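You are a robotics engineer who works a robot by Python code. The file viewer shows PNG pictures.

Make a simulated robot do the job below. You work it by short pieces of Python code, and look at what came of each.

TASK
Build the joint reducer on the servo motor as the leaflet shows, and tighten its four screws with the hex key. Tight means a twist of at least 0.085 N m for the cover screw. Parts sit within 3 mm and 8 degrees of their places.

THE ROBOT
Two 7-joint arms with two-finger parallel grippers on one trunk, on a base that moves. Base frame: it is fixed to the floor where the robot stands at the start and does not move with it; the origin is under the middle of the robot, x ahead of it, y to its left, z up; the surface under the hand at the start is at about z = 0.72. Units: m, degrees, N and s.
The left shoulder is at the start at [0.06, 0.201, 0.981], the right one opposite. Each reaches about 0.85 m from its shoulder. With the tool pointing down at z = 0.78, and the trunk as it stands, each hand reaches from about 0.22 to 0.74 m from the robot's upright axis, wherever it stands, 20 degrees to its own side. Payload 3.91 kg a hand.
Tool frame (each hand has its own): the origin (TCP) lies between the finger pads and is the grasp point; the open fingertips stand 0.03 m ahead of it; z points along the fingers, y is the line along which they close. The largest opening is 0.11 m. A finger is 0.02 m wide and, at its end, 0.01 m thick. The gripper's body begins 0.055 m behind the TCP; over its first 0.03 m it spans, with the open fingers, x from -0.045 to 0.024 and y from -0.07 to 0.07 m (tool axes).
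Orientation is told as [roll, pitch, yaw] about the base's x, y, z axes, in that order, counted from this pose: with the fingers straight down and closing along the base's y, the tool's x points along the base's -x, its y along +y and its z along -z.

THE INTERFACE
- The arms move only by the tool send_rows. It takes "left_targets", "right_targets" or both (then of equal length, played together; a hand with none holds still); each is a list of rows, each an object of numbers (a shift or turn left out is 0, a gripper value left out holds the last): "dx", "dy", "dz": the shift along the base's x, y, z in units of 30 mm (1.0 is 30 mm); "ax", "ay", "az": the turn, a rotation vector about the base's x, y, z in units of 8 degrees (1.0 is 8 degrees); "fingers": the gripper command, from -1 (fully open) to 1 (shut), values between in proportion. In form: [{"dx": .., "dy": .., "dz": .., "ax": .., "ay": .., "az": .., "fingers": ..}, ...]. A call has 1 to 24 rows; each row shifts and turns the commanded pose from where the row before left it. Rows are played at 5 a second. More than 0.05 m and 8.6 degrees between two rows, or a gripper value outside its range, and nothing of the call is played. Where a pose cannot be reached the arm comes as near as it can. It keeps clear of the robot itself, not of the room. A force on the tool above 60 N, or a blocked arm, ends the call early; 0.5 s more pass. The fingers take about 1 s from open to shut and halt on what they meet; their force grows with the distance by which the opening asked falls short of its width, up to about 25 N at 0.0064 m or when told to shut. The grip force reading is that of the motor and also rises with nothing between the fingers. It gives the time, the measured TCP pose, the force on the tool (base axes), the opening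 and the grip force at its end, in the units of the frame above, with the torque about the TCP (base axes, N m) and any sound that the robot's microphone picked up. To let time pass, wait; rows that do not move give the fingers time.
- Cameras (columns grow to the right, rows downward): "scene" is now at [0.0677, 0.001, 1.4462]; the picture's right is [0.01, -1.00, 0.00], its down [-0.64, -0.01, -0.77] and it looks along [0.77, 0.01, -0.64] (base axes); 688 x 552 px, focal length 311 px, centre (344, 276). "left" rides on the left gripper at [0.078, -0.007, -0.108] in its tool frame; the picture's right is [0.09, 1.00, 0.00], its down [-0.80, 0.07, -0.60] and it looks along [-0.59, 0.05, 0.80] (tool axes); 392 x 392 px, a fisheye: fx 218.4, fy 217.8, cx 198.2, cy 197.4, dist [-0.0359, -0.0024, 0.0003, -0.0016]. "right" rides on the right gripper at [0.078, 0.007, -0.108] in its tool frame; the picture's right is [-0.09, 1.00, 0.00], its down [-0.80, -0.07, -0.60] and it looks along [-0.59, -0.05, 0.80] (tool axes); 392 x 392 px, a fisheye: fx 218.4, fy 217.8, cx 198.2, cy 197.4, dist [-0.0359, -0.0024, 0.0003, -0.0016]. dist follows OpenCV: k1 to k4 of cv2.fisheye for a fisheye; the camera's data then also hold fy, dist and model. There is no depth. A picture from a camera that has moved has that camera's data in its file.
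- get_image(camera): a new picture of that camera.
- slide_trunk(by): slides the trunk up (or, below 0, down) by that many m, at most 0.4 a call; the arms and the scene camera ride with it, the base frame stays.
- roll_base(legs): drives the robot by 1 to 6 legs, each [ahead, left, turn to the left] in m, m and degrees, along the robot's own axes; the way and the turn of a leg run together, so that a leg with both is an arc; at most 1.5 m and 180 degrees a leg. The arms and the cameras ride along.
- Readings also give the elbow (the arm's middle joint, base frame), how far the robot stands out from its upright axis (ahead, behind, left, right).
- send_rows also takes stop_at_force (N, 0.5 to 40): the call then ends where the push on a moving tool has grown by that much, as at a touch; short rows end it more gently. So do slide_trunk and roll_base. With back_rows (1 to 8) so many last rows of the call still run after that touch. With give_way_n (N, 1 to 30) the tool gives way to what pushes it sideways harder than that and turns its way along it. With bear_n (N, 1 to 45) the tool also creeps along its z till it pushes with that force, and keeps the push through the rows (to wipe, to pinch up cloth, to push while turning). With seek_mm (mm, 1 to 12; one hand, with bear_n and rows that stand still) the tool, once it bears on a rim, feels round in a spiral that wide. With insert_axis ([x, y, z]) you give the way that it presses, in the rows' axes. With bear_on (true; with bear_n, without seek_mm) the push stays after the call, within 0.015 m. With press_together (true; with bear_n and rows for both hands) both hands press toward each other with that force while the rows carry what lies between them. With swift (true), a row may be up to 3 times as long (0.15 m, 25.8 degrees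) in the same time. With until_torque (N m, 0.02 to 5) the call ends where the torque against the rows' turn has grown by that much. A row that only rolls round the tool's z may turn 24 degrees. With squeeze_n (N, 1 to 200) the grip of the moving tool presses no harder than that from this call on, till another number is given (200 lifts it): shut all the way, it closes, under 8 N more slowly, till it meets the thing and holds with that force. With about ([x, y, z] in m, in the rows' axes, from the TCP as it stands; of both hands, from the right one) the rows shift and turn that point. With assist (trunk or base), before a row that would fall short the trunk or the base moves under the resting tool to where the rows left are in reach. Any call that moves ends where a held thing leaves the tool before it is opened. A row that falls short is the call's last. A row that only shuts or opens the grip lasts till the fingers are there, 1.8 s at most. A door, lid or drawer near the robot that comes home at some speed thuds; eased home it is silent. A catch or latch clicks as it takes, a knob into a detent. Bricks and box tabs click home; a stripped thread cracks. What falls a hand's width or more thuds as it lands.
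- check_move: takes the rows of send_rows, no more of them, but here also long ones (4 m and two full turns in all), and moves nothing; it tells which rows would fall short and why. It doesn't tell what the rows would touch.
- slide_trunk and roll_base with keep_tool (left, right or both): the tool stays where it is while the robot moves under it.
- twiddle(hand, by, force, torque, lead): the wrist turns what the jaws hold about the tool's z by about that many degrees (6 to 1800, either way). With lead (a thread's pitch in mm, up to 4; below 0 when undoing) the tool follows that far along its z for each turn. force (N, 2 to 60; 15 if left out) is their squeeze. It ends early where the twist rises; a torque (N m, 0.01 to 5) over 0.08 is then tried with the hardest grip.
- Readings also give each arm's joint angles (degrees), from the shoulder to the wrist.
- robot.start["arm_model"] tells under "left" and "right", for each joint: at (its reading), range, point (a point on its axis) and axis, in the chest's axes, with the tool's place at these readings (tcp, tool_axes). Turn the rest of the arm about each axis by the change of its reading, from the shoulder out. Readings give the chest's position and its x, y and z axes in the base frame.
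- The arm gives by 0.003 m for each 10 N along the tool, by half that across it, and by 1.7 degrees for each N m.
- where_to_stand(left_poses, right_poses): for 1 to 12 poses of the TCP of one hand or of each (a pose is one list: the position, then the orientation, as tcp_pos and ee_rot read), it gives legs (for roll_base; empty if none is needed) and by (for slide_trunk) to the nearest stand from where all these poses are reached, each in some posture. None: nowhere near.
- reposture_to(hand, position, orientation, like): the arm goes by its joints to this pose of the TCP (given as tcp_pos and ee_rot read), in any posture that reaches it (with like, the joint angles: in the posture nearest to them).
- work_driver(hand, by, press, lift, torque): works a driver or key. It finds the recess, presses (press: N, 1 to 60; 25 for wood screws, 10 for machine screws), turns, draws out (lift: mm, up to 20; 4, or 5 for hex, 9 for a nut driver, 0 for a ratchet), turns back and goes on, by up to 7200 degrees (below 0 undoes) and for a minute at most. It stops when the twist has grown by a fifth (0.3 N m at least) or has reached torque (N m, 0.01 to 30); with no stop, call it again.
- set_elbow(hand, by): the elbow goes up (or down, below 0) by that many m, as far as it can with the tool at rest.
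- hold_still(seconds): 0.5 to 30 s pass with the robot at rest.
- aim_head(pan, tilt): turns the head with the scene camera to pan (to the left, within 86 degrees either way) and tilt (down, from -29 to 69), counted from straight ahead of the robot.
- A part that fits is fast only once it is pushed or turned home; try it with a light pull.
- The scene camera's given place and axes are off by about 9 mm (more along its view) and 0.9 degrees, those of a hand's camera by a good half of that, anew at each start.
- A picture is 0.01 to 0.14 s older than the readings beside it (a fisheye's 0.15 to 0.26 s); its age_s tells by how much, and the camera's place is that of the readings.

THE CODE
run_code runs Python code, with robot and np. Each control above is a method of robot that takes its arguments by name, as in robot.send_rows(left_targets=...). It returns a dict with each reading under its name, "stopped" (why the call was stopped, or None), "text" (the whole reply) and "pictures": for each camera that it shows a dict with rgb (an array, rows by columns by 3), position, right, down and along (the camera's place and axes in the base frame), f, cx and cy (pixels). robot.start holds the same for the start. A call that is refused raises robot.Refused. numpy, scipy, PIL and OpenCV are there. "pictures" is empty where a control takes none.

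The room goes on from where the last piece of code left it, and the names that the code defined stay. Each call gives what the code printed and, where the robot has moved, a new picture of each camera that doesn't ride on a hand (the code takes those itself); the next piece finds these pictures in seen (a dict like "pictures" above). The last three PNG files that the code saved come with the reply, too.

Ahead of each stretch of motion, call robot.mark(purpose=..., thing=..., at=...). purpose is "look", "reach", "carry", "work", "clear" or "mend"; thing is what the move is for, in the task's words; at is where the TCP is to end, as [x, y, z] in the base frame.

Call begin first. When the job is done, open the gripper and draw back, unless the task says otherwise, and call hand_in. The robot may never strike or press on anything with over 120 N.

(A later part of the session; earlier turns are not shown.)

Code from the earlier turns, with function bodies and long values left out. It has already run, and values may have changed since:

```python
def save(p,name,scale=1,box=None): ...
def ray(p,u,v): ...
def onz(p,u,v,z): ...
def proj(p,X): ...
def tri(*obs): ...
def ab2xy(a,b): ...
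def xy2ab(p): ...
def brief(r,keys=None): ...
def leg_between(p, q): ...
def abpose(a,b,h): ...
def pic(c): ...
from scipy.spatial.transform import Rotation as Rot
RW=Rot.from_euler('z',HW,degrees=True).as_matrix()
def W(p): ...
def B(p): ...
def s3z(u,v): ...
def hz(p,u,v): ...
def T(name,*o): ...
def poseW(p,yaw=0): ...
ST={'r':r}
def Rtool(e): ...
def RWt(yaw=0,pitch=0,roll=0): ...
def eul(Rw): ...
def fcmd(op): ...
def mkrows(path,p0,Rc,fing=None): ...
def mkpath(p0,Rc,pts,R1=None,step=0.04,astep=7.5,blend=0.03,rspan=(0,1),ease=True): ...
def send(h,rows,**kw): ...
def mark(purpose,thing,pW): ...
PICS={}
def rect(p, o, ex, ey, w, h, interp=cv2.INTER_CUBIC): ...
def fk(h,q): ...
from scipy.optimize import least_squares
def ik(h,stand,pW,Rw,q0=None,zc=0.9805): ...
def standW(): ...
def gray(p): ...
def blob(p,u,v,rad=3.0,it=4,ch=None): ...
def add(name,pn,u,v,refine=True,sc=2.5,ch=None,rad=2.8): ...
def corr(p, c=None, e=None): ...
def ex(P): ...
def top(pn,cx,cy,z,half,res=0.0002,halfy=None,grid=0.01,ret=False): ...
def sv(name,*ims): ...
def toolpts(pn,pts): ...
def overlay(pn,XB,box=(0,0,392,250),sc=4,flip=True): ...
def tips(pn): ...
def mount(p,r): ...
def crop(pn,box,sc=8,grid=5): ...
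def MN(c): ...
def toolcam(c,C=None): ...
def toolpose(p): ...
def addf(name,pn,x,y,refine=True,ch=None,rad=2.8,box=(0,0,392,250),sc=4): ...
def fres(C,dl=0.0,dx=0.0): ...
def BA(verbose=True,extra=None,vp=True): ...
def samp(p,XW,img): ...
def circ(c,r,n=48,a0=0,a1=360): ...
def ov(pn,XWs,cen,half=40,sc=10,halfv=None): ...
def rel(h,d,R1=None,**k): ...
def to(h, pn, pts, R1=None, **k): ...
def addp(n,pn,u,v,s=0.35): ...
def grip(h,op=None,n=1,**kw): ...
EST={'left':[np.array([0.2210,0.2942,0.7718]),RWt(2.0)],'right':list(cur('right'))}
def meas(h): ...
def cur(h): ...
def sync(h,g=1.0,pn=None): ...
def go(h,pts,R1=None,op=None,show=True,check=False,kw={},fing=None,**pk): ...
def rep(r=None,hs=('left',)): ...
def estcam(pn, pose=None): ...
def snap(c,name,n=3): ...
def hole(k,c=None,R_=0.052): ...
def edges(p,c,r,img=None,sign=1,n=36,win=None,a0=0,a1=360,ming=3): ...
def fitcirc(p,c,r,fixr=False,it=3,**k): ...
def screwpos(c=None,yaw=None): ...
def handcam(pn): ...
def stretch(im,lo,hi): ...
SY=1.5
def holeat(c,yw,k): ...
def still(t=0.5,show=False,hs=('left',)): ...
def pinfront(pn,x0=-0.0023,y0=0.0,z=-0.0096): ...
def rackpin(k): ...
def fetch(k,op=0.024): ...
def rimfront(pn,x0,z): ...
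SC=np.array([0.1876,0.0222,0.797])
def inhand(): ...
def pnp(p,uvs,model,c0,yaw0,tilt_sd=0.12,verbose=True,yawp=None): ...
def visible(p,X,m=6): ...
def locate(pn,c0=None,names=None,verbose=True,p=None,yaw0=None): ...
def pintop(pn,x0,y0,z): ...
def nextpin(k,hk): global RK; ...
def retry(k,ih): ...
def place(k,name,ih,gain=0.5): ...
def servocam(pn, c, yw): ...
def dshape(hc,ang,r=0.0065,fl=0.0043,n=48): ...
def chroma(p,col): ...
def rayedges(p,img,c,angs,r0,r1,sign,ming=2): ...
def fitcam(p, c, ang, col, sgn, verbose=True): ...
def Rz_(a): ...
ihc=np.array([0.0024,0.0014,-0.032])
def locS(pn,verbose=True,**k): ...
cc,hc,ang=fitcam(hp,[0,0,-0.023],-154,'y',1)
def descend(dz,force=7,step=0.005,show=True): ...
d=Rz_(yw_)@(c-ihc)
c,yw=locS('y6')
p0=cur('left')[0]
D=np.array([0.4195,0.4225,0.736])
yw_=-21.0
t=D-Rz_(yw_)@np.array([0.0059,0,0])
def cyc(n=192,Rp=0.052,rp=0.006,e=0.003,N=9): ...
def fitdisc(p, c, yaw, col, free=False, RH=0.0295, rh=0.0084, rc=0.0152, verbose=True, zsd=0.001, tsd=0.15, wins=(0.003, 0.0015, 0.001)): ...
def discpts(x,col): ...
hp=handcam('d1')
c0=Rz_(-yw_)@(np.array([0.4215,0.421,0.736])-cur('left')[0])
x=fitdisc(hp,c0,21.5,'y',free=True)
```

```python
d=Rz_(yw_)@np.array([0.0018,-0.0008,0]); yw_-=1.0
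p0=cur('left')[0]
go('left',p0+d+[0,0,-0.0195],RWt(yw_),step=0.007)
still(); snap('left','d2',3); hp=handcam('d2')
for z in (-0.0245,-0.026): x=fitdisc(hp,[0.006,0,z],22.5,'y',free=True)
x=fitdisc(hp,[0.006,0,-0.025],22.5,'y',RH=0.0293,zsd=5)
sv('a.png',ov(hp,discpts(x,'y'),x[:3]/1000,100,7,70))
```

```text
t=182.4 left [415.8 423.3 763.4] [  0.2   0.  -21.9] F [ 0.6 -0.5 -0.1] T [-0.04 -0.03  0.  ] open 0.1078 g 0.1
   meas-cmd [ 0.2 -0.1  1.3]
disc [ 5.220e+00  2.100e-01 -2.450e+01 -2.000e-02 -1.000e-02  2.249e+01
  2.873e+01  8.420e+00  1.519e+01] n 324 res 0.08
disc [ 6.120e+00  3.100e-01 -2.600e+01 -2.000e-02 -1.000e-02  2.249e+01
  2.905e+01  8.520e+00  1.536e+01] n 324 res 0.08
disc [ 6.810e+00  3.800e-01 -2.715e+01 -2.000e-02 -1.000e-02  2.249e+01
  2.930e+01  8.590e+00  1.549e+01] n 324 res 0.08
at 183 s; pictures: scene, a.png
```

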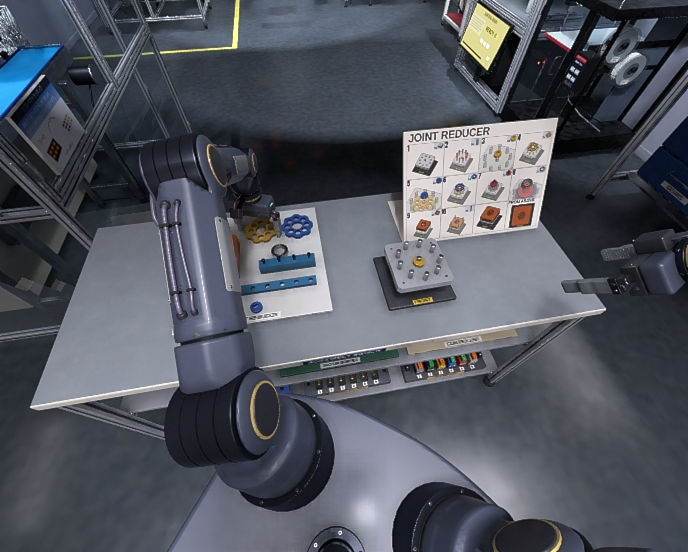

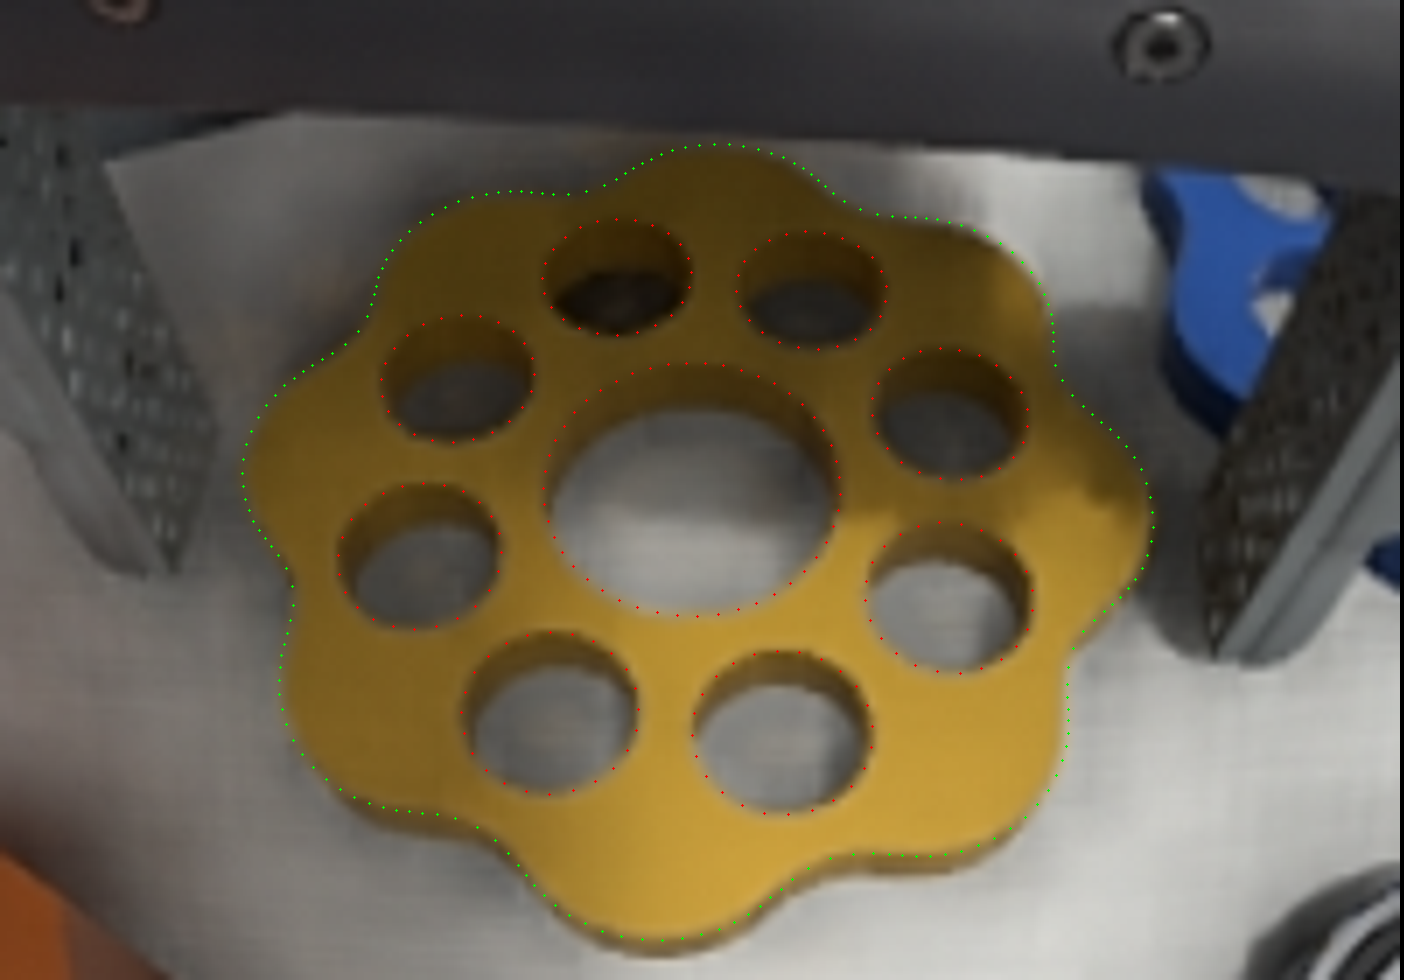

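```python
grip('left'); still(); snap('left','d3',3); hp=handcam('d3')
x=fitdisc(hp,[0.006,0,-0.0258],22.5,'y',RH=0.029,rh=0.0085,rc=0.0153,zsd=5)
assert abs(x[0]-5.9)<1.2 and ST['r']['left_opening']>0.094
yw_=SY-x[5]; ihd=x[:3]/1000-[0,0,0.008]
tc=SC+Rz_(SY)@[-0.003,0,0.024]; t=tc-Rz_(yw_)@ihd; p0=cur('left')[0]
mark('carry','the yellow disc',t-[0,0,0.024])
go('left',[[p0[0],p0[1],0.83],[0.27,0.19,0.878],[t[0],t[1],0.878],t+[0,0,0.005]],RWt(yw_),blend=0.025)
still(); snap('left','d4',4); hp=handcam('d4'); x=fitdisc(hp,x[:3]/1000,x[5],'y',RH=0.029,rh=0.0085,rc=0.0153,zsd=5,tsd=3)
c,yw=locS('d4'); print('servo in hand',c*1000,yw,'disc goal',(c+Rz_(yw)@[-0.003,0,0])*1000)
sv('a.png',ov(hp,discpts(x,'y')+[np.vstack([circ(holeat(c,yw,k)+[0,0,0.024],0.006,24) for k in range(9)])],c,130,6,90))
```

```text
t=184.3 left [416.2 423.2 763.7] [  0.    0.1 -22.3] F [0.6 0.4 0.6] T [-0.06  0.04  0.04] open 0.0958 g 25.2
disc [ 6.090e+00 -0.000e+00 -2.594e+01 -2.000e-02 -1.000e-02  2.250e+01
  2.900e+01  8.500e+00  1.539e+01] n 316 res 0.08
t=188.8 left [177.7  24.5 860.2] [ -0.2   0.  -21.4] F [-0.2 -0.1 -3.2] T [ 0.01  0.01 -0.01] open 0.0958 g 25.5
   meas-cmd [-1.2  0.2  0.3]
disc [ 6.140e+00  1.000e-02 -2.602e+01 -1.500e-01  0.000e+00  2.247e+01
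  2.900e+01  8.510e+00  1.535e+01] n 310 res 0.08
pnp [ 1.000e+01  1.870e+00 -6.346e+01 -1.000e-02  0.000e+00  2.275e+01] max res px 0.04 ['sFL', 'sFR']
servo in hand [  9.99506558   1.8680079  -63.45898618] 22.751672069002648 disc goal [  7.22849652   0.70779427 -63.45898618]
at 189 s; pictures: scene, a.png
```

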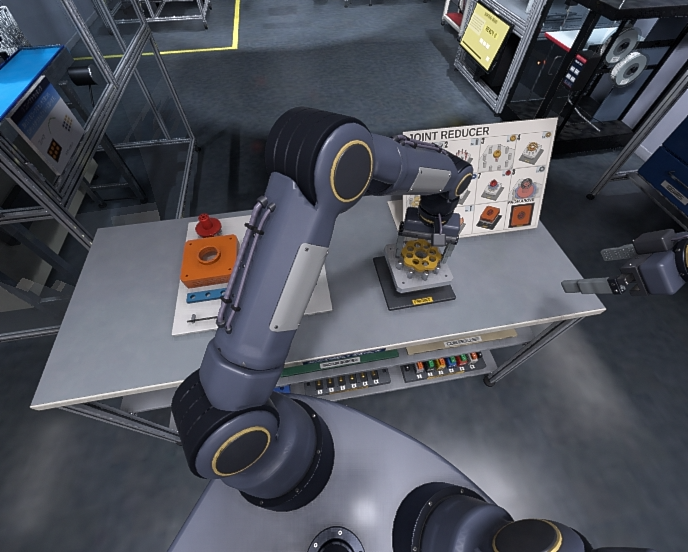

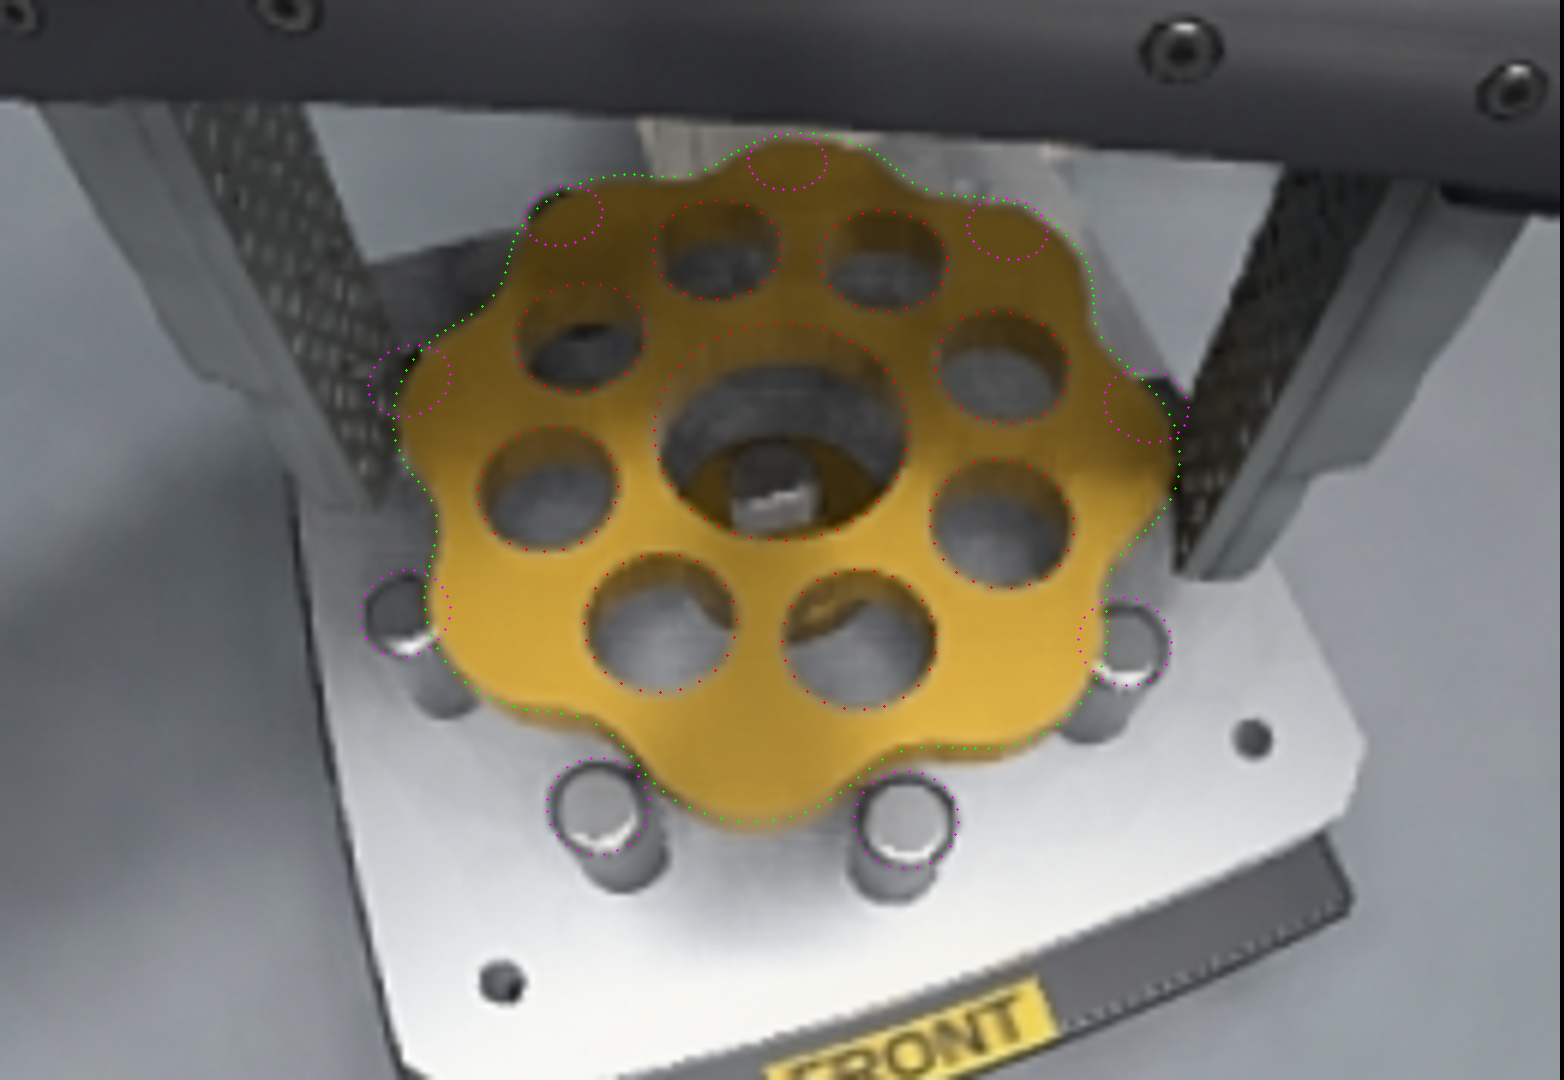

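```python
def align(pn,goalfn,inh,gain=0.8,dz=0.0,dyaw=0.0):
    pos,Rt=cur('left'); y=eul(Rt)[2]
    d=Rz_(y)@(goalfn-inh); go('left',pos+[gain*d[0],gain*d[1],dz],Rz_(dyaw)@Rt,show=False)
g=c+Rz_(yw)@[-0.003,0,0]
align('d4',g,x[:3]/1000,0.8,-0.0035,0.25)
still(); snap('left','d5',2); c,yw=locS('d5'); g=c+Rz_(yw)@[-0.003,0,0]; e=(g*1000-x[:3]); print('err',e,yw-x[5])
if np.linalg.norm(e[:2])>0.7: align('d5',g,x[:3]/1000,0.7,-0.0005)
descend(0.034)
snap('left','d6',2); hp=handcam('d6'); c,yw=locS('d6'); x=fitdisc(hp,x[:3]/1000,x[5],'y',RH=0.029,rh=0.0085,rc=0.0153,zsd=5,tsd=3); print('disc top over plate',x[2]-c[2]*1000, 'err',(c+Rz_(yw)@[-0.003,0,0])*1000-x[:3])
sv('a.png',ov(hp,[],c,130,6,90))
```

```text
pnp [ 8.400e+00  5.200e-01 -6.004e+01 -1.000e-02  0.000e+00  2.233e+01] max res px 0.02 ['sFL', 'sFR']
err [ -0.51850868  -0.63084194 -34.01482348] -0.14646515570075636
STOPPED: stopped in row 3 (left hand): the force on the tool changed by as much as was asked; the commanded pose now lies on the row's line, as far along as the tool got
t=192.1 left [180.4  22.  852.1] [  0.    0.  -20.9] F [ 0.2 -1.  -0.3] T [ 0.04 -0.04  0.01] open 0.0958 g 24.9
  >> stopped in row 3 (left hand): the force on the tool changed by as much as was asked; the commanded pose now lies on the row's line, as far along as the tool got
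pnp [ 7.880e+00  1.610e+00 -5.551e+01 -1.000e-02  0.000e+00  2.240e+01] max res px 0.03 ['sFL', 'sFR']
disc [ 6.150e+00  2.000e-02 -2.603e+01 -1.500e-01 -4.000e-02  2.248e+01
  2.900e+01  8.520e+00  1.539e+01] n 317 res 0.07
disc top over plate 29.479265408897618 err [ -1.04069379   0.44720253 -29.47926541]
at 192 s; pictures: scene, a.png
```

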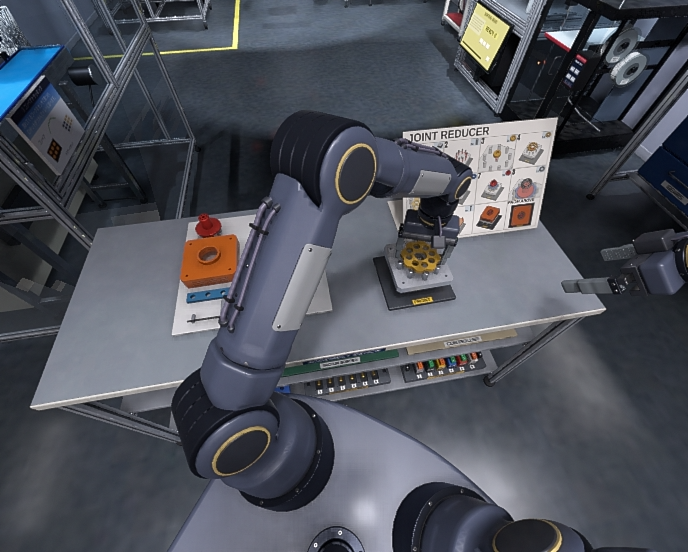

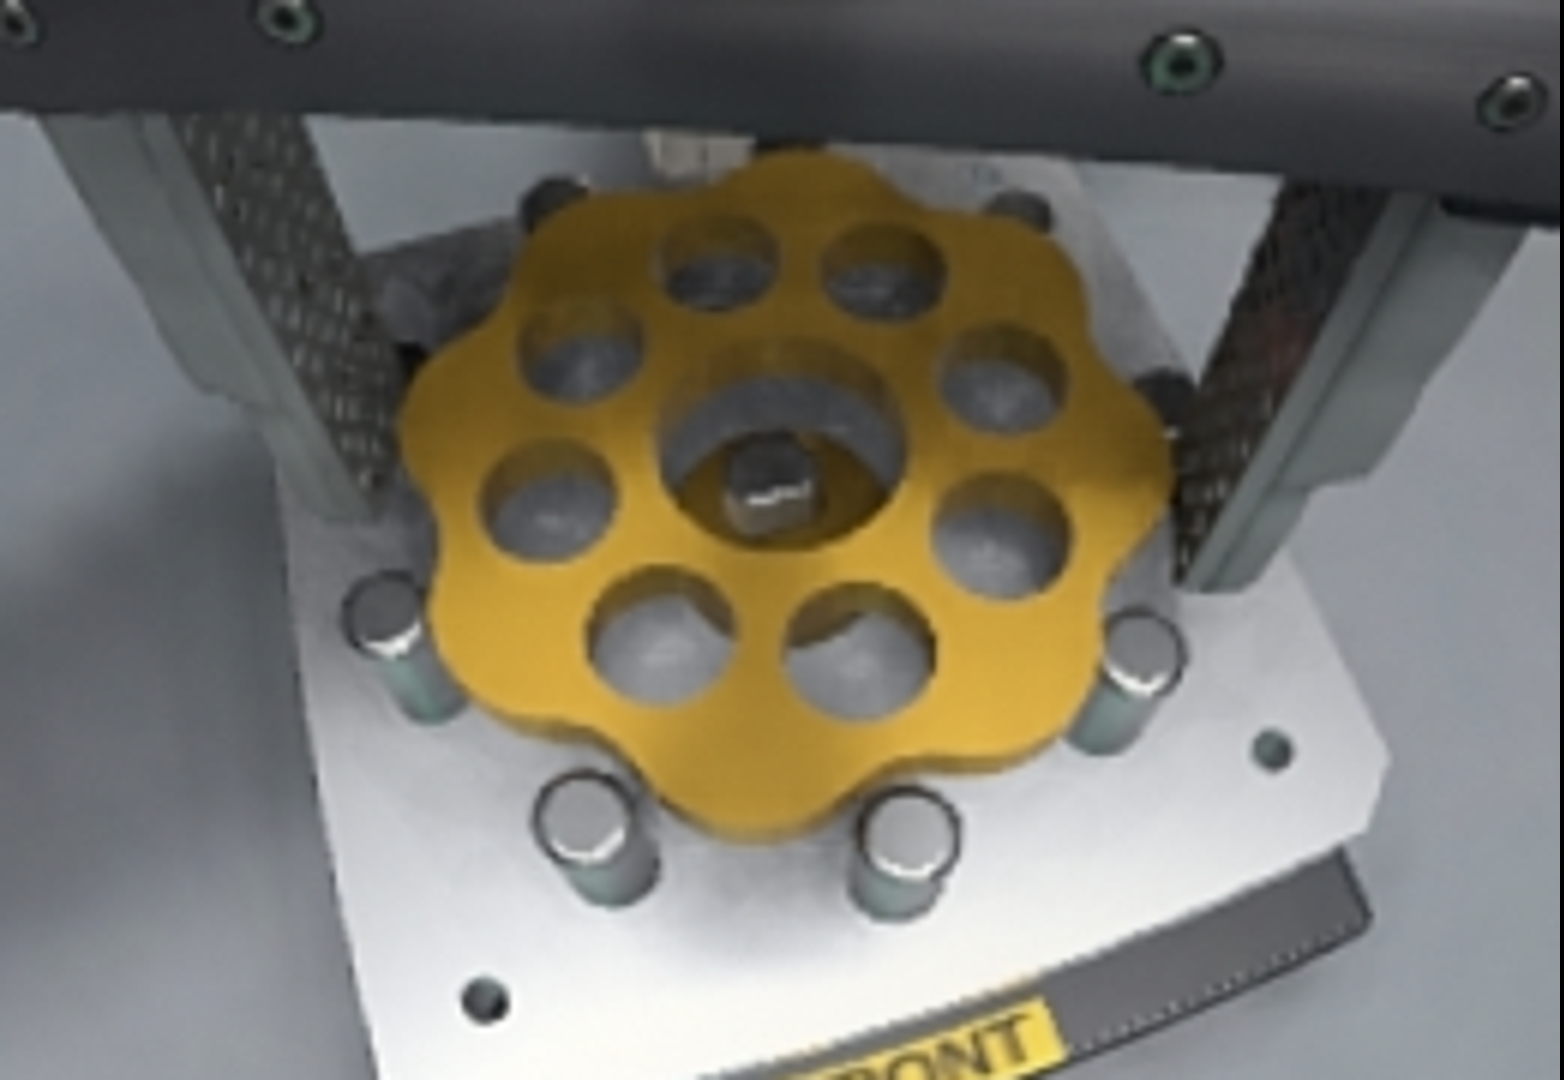

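```python
def fclear(c,yw,op):
    out=[]
    for k in range(9):
        q=holeat(c,yw,k)[:2]*1000
        for s in (1,-1):
            dx=max(abs(q[0])-10,0); yy=s*q[1]; dy=max(op*500-yy,yy-op*500-16,0); dd=np.hypot(dx,dy)-6
            if dd<5: out.append((k,round(dd,1)))
    return out
still(); snap('left','d7',2); c,yw=locS('d7'); g=c+Rz_(yw)@[-0.003,0,0]; print('err',g*1000-x[:3],yw-x[5],fclear(c,yw,0.0958))
align('d7',g+[0.0001,0,0],x[:3]/1000,1.0,0.0008,yw-21.4)
still(); snap('left','d8',2); c,yw=locS('d8'); g=c+Rz_(yw)@[-0.003,0,0]; print('err',g*1000-x[:3],yw-x[5],fclear(c,yw,0.0958)); rep()
```

```text
pnp [ 8.230e+00  1.540e+00 -5.510e+01 -1.000e-02  0.000e+00  2.241e+01] max res px 0.03 ['sFL', 'sFR']
err [ -0.68750499   0.37860333 -29.07472802] -0.06844258990052765 [(1, np.float64(0.7)), (2, np.float64(3.4)), (6, np.float64(-0.9)), (7, np.float64(3.9))]
pnp [ 8.970e+00  3.300e-01 -5.556e+01 -1.000e-02  0.000e+00  2.140e+01] max res px 0.03 ['sFL', 'sFR']
err [ 2.55644591e-02 -7.82287660e-01 -2.95256666e+01] -1.0866928524050223 [(1, np.float64(0.5)), (2, np.float64(3.2)), (6, np.float64(0.7)), (7, np.float64(2.7))]
t=193.8 left [178.4  24.2 852.5] [  0.3   0.2 -19.9] F [-0.   0.4 -2.9] T [ 0.02 -0.    0.03] open 0.0958 g 25.3
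at 194 s; pictures: scene
```

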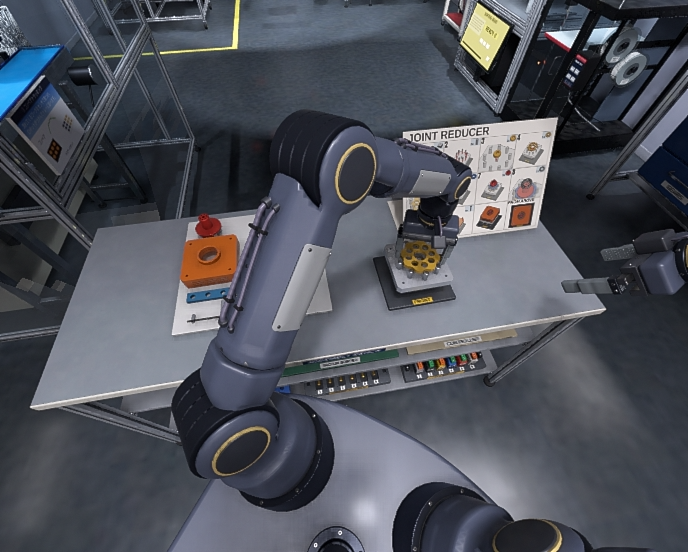

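```python
align('d8',g,x[:3]/1000,0.4,-0.001)
descend(0.029)
snap('left','d9',2); hp=handcam('d9'); c,yw=locS('d9'); x=fitdisc(hp,x[:3]/1000,x[5],'y',RH=0.029,rh=0.0085,rc=0.0153,zsd=5,tsd=3); print('disc top over plate',x[2]-c[2]*1000, 'err',(c+Rz_(yw)@[-0.003,0,0])*1000-x[:3],fclear(c,yw,0.0958))
sv('a.png',ov(hp,[],c,130,6,90))
```

```text
STOPPED: stopped in row 5 (left hand): the force on the tool changed by as much as was asked; the commanded pose now lies on the row's line, as far along as the tool got
t=195.9 left [179.8  23.2 841. ] [  0.2   0.1 -19.9] F [ 0.7 -0.5  0.3] T [-0.06 -0.03  0.  ] open 0.0958 g 25.0
  >> stopped in row 5 (left hand): the force on the tool changed by as much as was asked; the commanded pose now lies on the row's line, as far along as the tool got
pnp [ 8.450e+00  5.300e-01 -4.404e+01 -1.000e-02  0.000e+00  2.137e+01] max res px 0.03 ['sFL', 'sFR']
disc [ 6.070e+00 -1.000e-02 -2.591e+01 -2.600e-01 -1.200e-01  2.245e+01
  2.900e+01  8.520e+00  1.535e+01] n 317 res 0.08
disc top over plate 18.13187422132621 err [ -0.40523054  -0.55036452 -18.13187422] [(1, np.float64(1.0)), (2, np.float64(2.7)), (6, np.float64(0.3)), (7, np.float64(3.1))]
at 196 s; pictures: scene, a.png
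```

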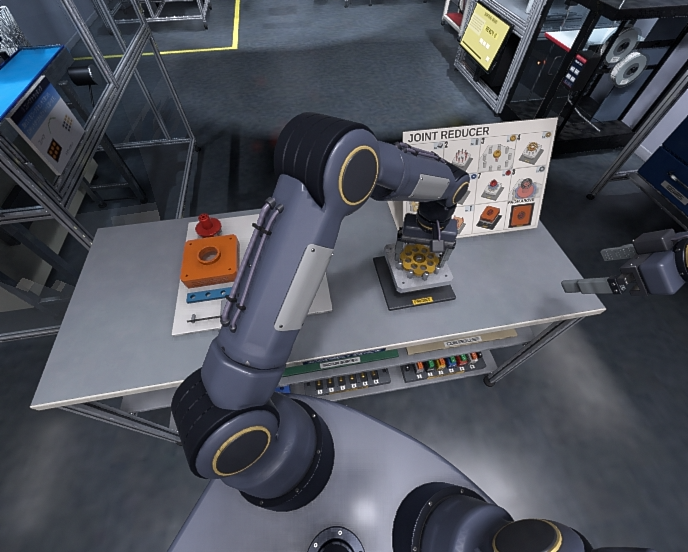

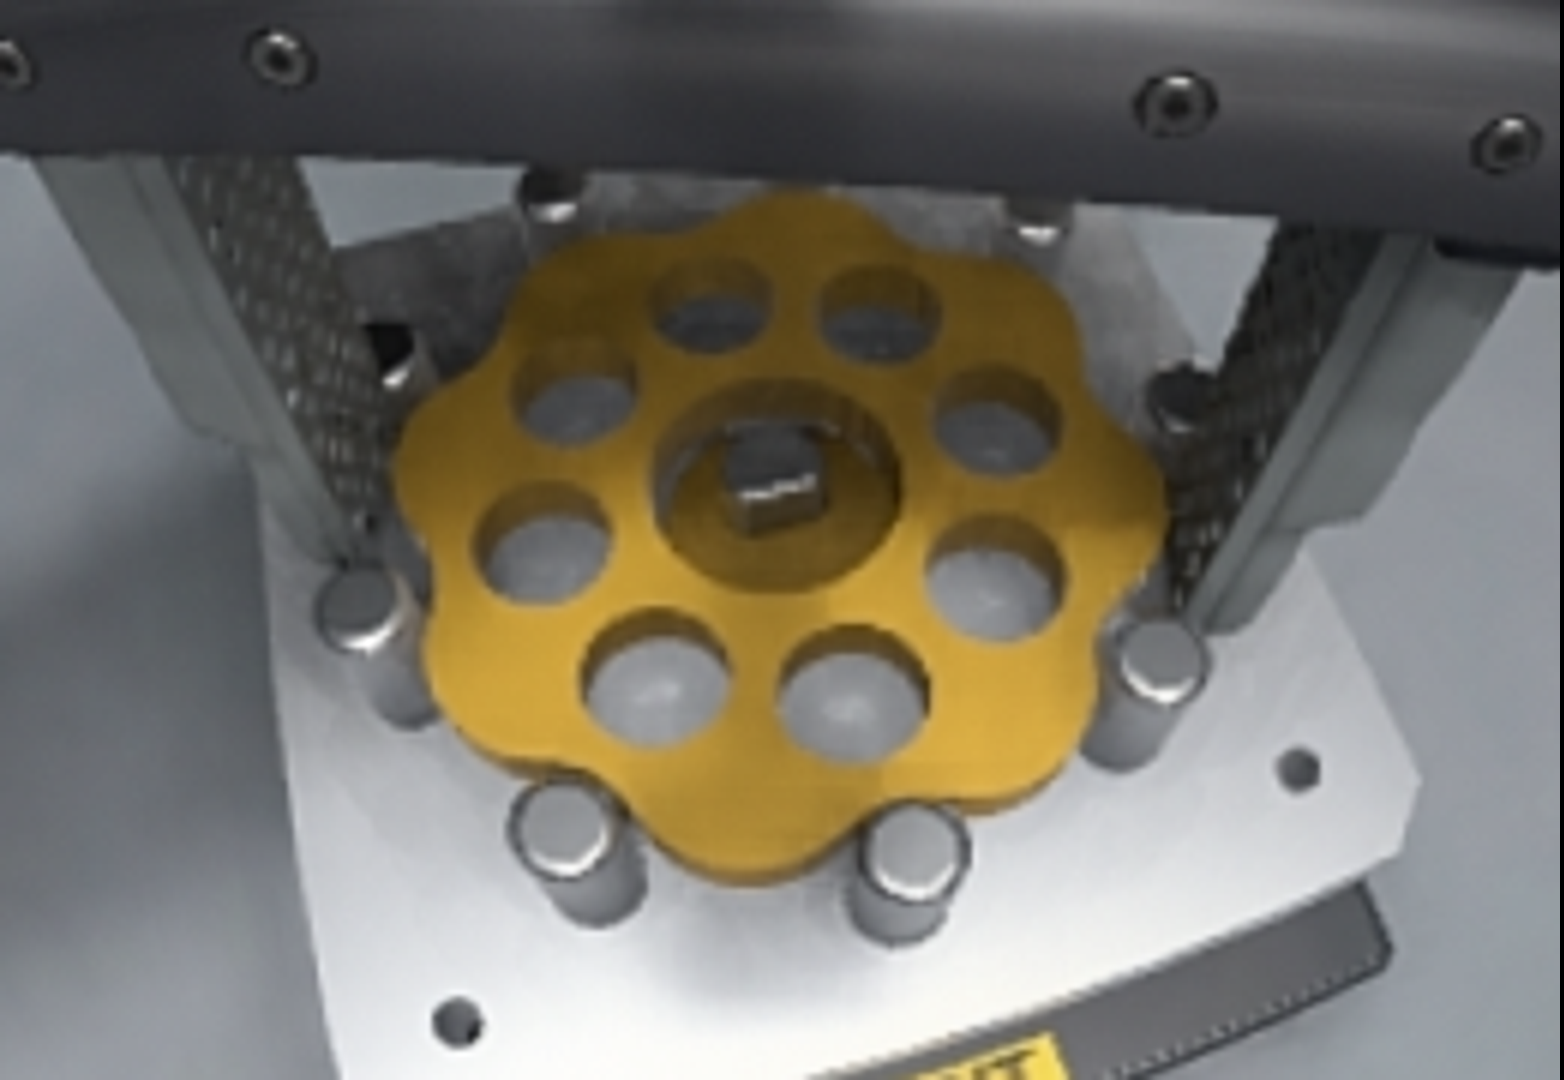

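```python
still(); snap('left','d10',2); c,yw=locS('d10'); g=c+Rz_(yw)@[-0.003,0,0]; print('err',g*1000-x[:3],yw-x[5],fclear(c,yw,0.0958))
align('d10',g+[-0.0002,0,0],x[:3]/1000,1.0,0.0005,0.0)
descend(0.018,force=10)
snap('left','d11',2); hp=handcam('d11'); c,yw=locS('d11'); x=fitdisc(hp,x[:3]/1000,x[5],'y',RH=0.029,rh=0.0085,rc=0.0153,zsd=5,tsd=3); print('disc top over plate',x[2]-c[2]*1000, 'err',(c+Rz_(yw)@[-0.003,0,0])*1000-x[:3],fclear(c,yw,0.0958))
sv('a.png',ov(hp,[],c,130,6,90))
```

```text
pnp [ 8.590e+00  5.500e-01 -4.401e+01 -1.000e-02  0.000e+00  2.138e+01] max res px 0.03 ['sFL', 'sFR']
err [ -0.27025033  -0.52733439 -18.10455951] -1.0768200494438496 [(1, np.float64(0.9)), (2, np.float64(2.8)), (6, np.float64(0.4)), (7, np.float64(3.0))]
STOPPED: stopped in row 3 (left hand): the force on the tool changed by as much as was asked; the commanded pose now lies on the row's line, as far along as the tool got
t=197.9 left [178.4  24.1 838.5] [  0.1  -0.2 -19.9] F [ 0.6 -0.6 -2.2] T [0.04 0.02 0.02] open 0.0958 g 25.1
  >> stopped in row 3 (left hand): the force on the tool changed by as much as was asked; the commanded pose now lies on the row's line, as far along as the tool got
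pnp [ 8.860e+00  6.900e-01 -4.304e+01 -1.000e-02  0.000e+00  2.140e+01] max res px 0.03 ['sFL', 'sFR']
disc [  6.01   0.08 -25.28  -1.26  -0.68  22.44  29.     8.54  15.37] n 317 res 0.08
disc top over plate 17.75998615803937 err [  0.05142066  -0.48472448 -17.75998616] [(1, np.float64(0.7)), (2, np.float64(3.1)), (6, np.float64(0.6)), (7, np.float64(2.7))]
at 198 s; pictures: scene, a.png
```

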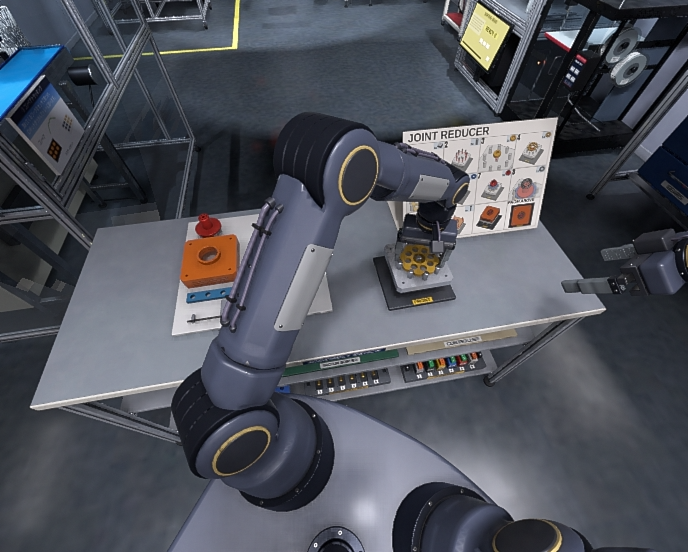

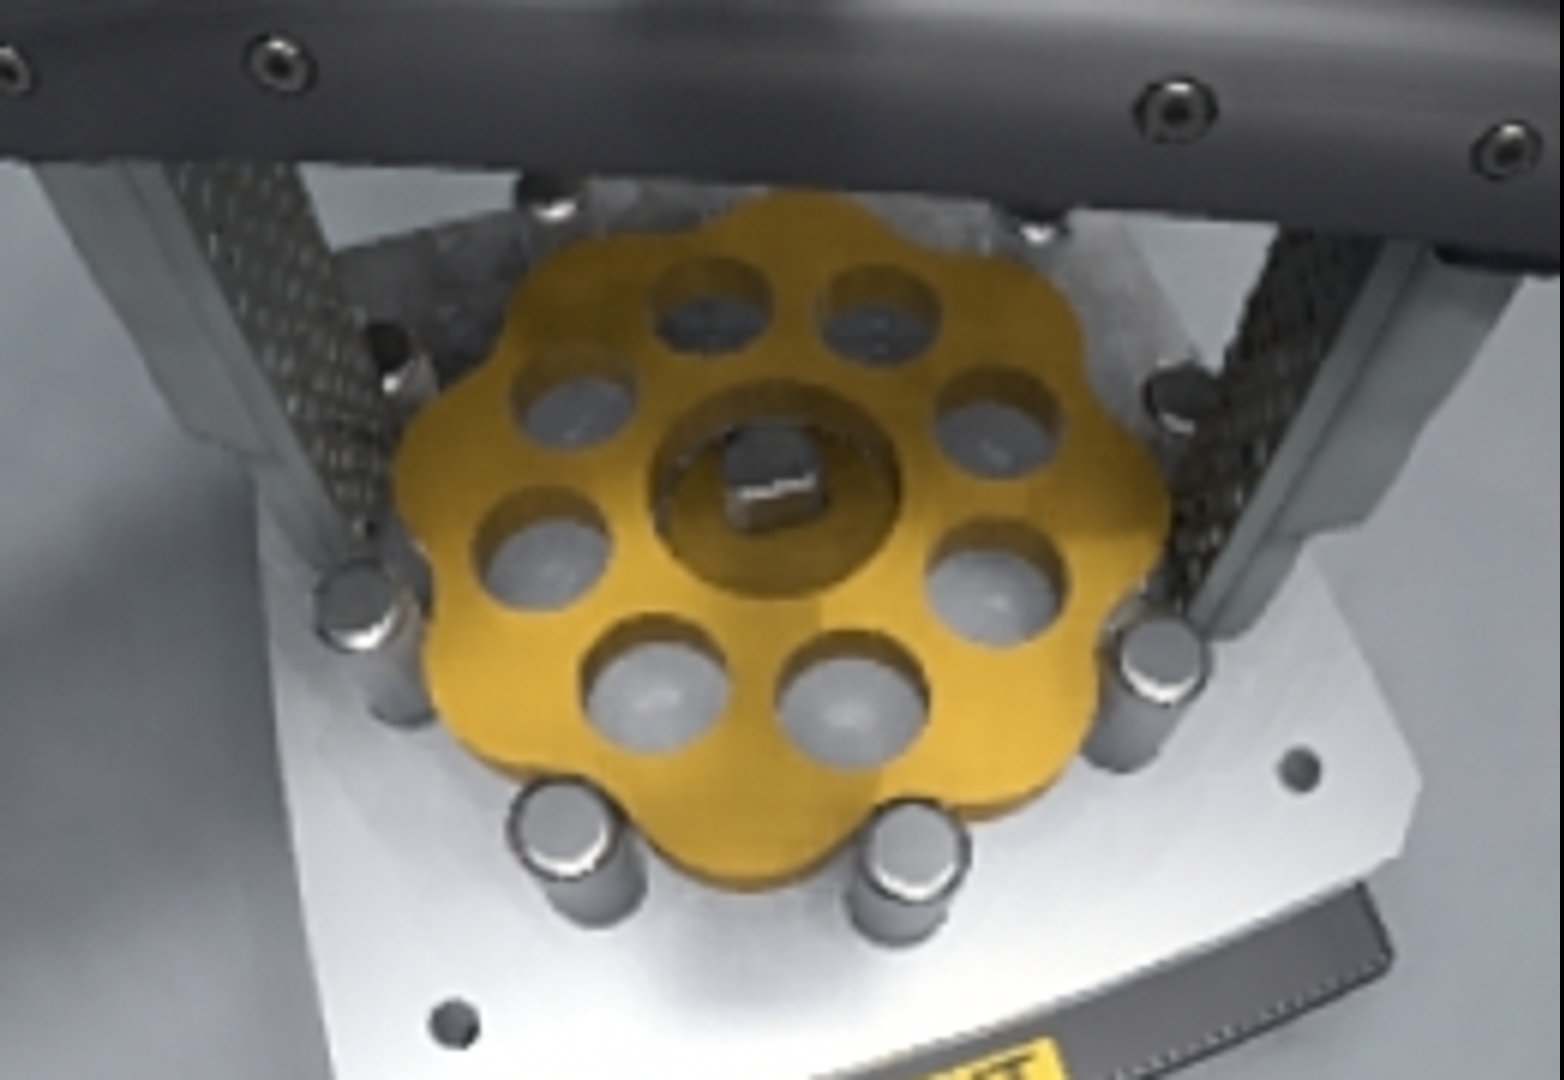

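```python
g=c+Rz_(yw)@[-0.003,0,0]
align('d11',g+[-0.0002,-0.0002,0],x[:3]/1000,1.0,0.0018,-0.5)
still(); rep(); snap('left','d12',2); hp=handcam('d12'); c,yw=locS('d12'); x=fitdisc(hp,x[:3]/1000,x[5],'y',RH=0.029,rh=0.0085,rc=0.0153,zsd=5,tsd=5); print('disc top over plate',x[2]-c[2]*1000, 'err',(c+Rz_(yw)@[-0.003,0,0])*1000-x[:3],yw-x[5],fclear(c,yw,0.0958))
```

```text
t=198.9 left [178.1  23.3 842. ] [  0.3  -0.1 -20.5] F [-0.2  0.  -2.7] T [-0.02  0.   -0.01] open 0.0958 g 25.3
pnp [ 9.800e+00  1.920e+00 -4.544e+01 -1.000e-02  0.000e+00  2.189e+01] max res px 0.03 ['sFL', 'sFR']
disc [  6.03   0.06 -25.29  -1.28  -0.69  22.43  29.     8.53  15.36] n 313 res 0.08
disc top over plate 20.14818235531839 err [  0.99132204   0.74249451 -20.14818236] -0.5418112477055352 [(1, np.float64(0.1)), (2, np.float64(4.5)), (6, np.float64(1.1)), (7, np.float64(1.9))]
at 199 s; pictures: scene
```

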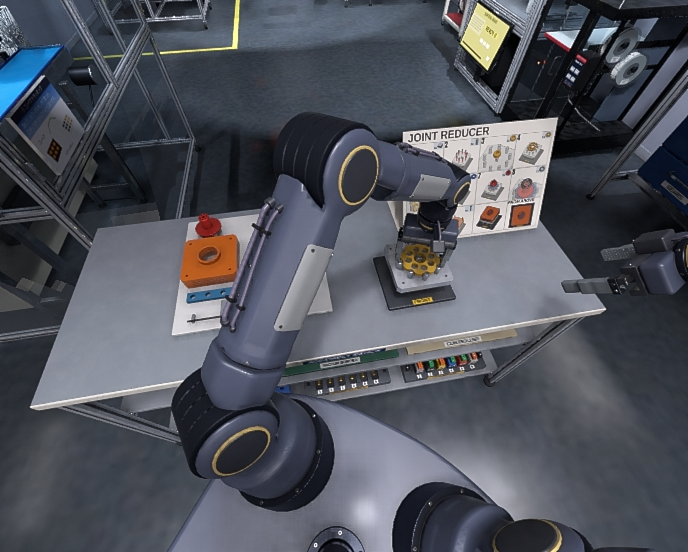

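```python
def dstate(pn,col='y',ecc=-0.003):
    global x,c,yw,hp
    snap('left',pn,2); hp=handcam(pn); c,yw=locS(pn,verbose=False); x=fitdisc(hp,x[:3]/1000,x[5],col,RH=0.029,rh=0.0085,rc=0.0153,zsd=5,tsd=5)
    print('disc top over plate %.1f'%(x[2]-c[2]*1000), 'err',((c+Rz_(yw)@[ecc,0,0])*1000-x[:3])[:2].round(2),'yaw %.2f'%(yw-x[5]),fclear(c,yw,0.0958)); return x[2]-c[2]*1000
g=c+Rz_(yw)@[-0.003,0,0]
align('d12',g,x[:3]/1000,0.3,-0.001)
descend(0.016,force=5,step=0.0025)
h=dstate('d13')
if h>12:
    r=robot.send_rows(left_targets=[{}]*4,bear_n=6,seek_mm=1.5); ST['r']=r; rep(r); sync('left'); h=dstate('d14')
sv('a.png',ov(hp,[],c,130,6,90))
```

```text
STOPPED: stopped in row 3 (left hand): the force on the tool changed by as much as was asked; the commanded pose now lies on the row's line, as far along as the tool got
t=200.5 left [178.   22.8 839.2] [  0.3  -0.1 -20.5] F [-0.5 -0.8 -0.7] T [0.02 0.05 0.  ] open 0.0958 g 24.9
  >> stopped in row 3 (left hand): the force on the tool changed by as much as was asked; the commanded pose now lies on the row's line, as far along as the tool got
disc [  5.97   0.05 -25.21  -1.26  -0.67  22.43  29.     8.53  15.35] n 315 res 0.08
disc top over plate 18.1 err [0.46 0.59] yaw -0.54 [(1, np.float64(0.5)), (2, np.float64(3.9)), (6, np.float64(0.6)), (7, np.float64(2.5))]
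STOPPED: stopped in row 4 (left hand): it sank and bears again, or is held from two sides; the commanded pose is now the measured one
t=205.4 left [179.5  23.3 831.1] [  0.8   0.7 -20.2] F [-1.1 -0.1 -0.6] T [0.01 0.08 0.04] open 0.0958 g 25.0
  >> the left tool went since the first touch: [-0.0012, 0.0005, -0.009] | stopped in row 4 (left hand): it sank and bears again, or is held from two sides; the commanded pose is now the measured one
disc [  5.97   0.04 -25.2   -1.28  -0.42  22.43  29.     8.53  15.84] n 320 res 0.09
disc top over plate 9.1 err [-0.26 -0.3 ] yaw -0.63 [(1, np.float64(0.7)), (2, np.float64(3.1)), (6, np.float64(-0.1)), (7, np.float64(3.4))]
at 205 s; pictures: scene, a.png
```

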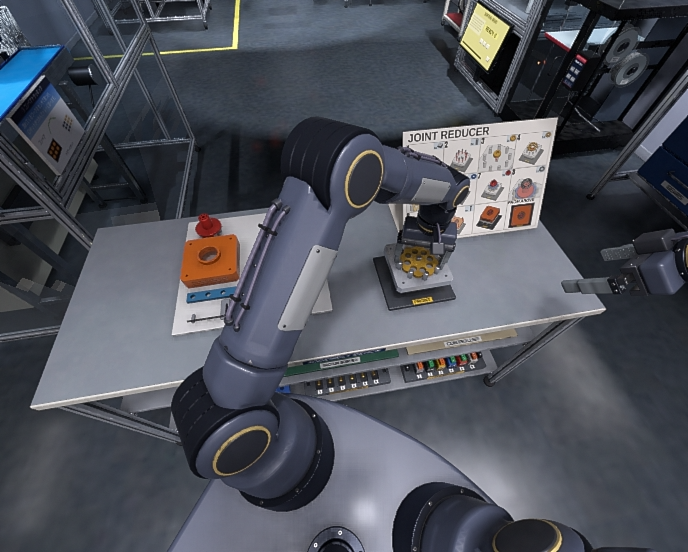

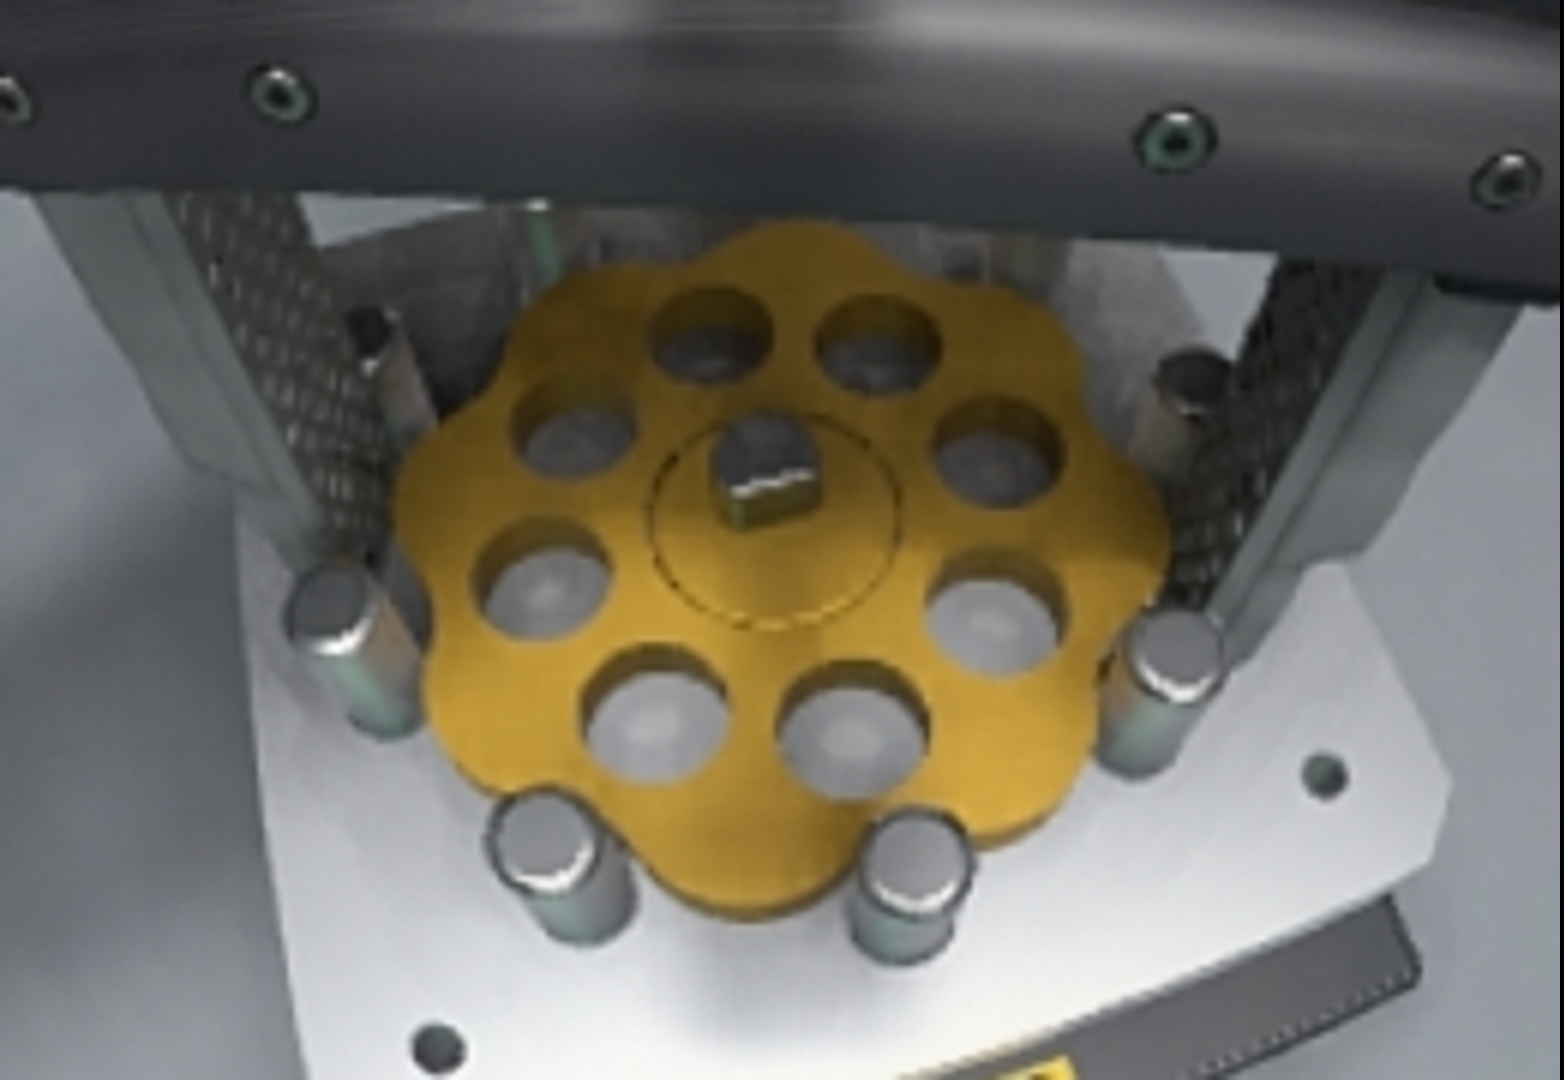

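```python
p0,Rc=cur('left'); mark('clear','the yellow disc',p0+[0,0,0.04])
r=send('left',[dict(fingers=fcmd(0.105))])
sh=Rz_(-20.3)@np.array([-0.0012,0,0])
P=np.array([0.1595,0.4365]); 
go('left',[p0+sh+[0,0,0.003],p0+sh+[0,0,0.03]],RWt(-20.3),step=0.012,ease=False,blend=0.001)
mark('reach','the blue cam',[*P,0.760])
go('left',[p0+sh+[0,0,0.046],[0.17,0.19,0.877],[*P,0.825],[*P,0.777]],RWt(-90),op=0.039,blend=0.025,rspan=(0.05,0.9))
still(); snap('left','b1',3); sync('left',0.3); sync('left',0.3,'b1'); PICS['b1']['est']=cur('left')
cc,hc,ang=fitcam(estcam('b1'),[*P,0.7372],30.6,'b',-1); print(cur('left')[0]*1000)
sv('a.png',ov(estcam('b1'),[circ(cc,0.015),dshape(hc,ang)],cc,80,6))
snap('right','rr',2); sv('b.png',ov('rr',[],SC,40,10))
```

```text
t=207.2 left [178.8  24.8 861.9] [  0.2  -0.4 -20. ] F [ 0.  -0.1 -0.5] T [-0.03 -0.02 -0.01] open 0.1052 g 0.0
   meas-cmd [0.4 1.1 0.8]
t=211.1 left [159.2 437.1 778.2] [ -0.1  -0.2 -89.7] F [-0.6  0.6  0.3] T [ 0.    0.   -0.02] open 0.0393 g 0.0
   meas-cmd [-0.3  0.6  1.2]
b centre [158.86 436.45 737.2 ] r 14.73 res 0.11 hole [161.29 438.02  29.99   6.72   4.5 ] res 0.08 ecc 2.89 dir 32.9
[159.32135774 437.09548432 777.14323211]
at 212 s; pictures: scene, a.png, b.png
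```

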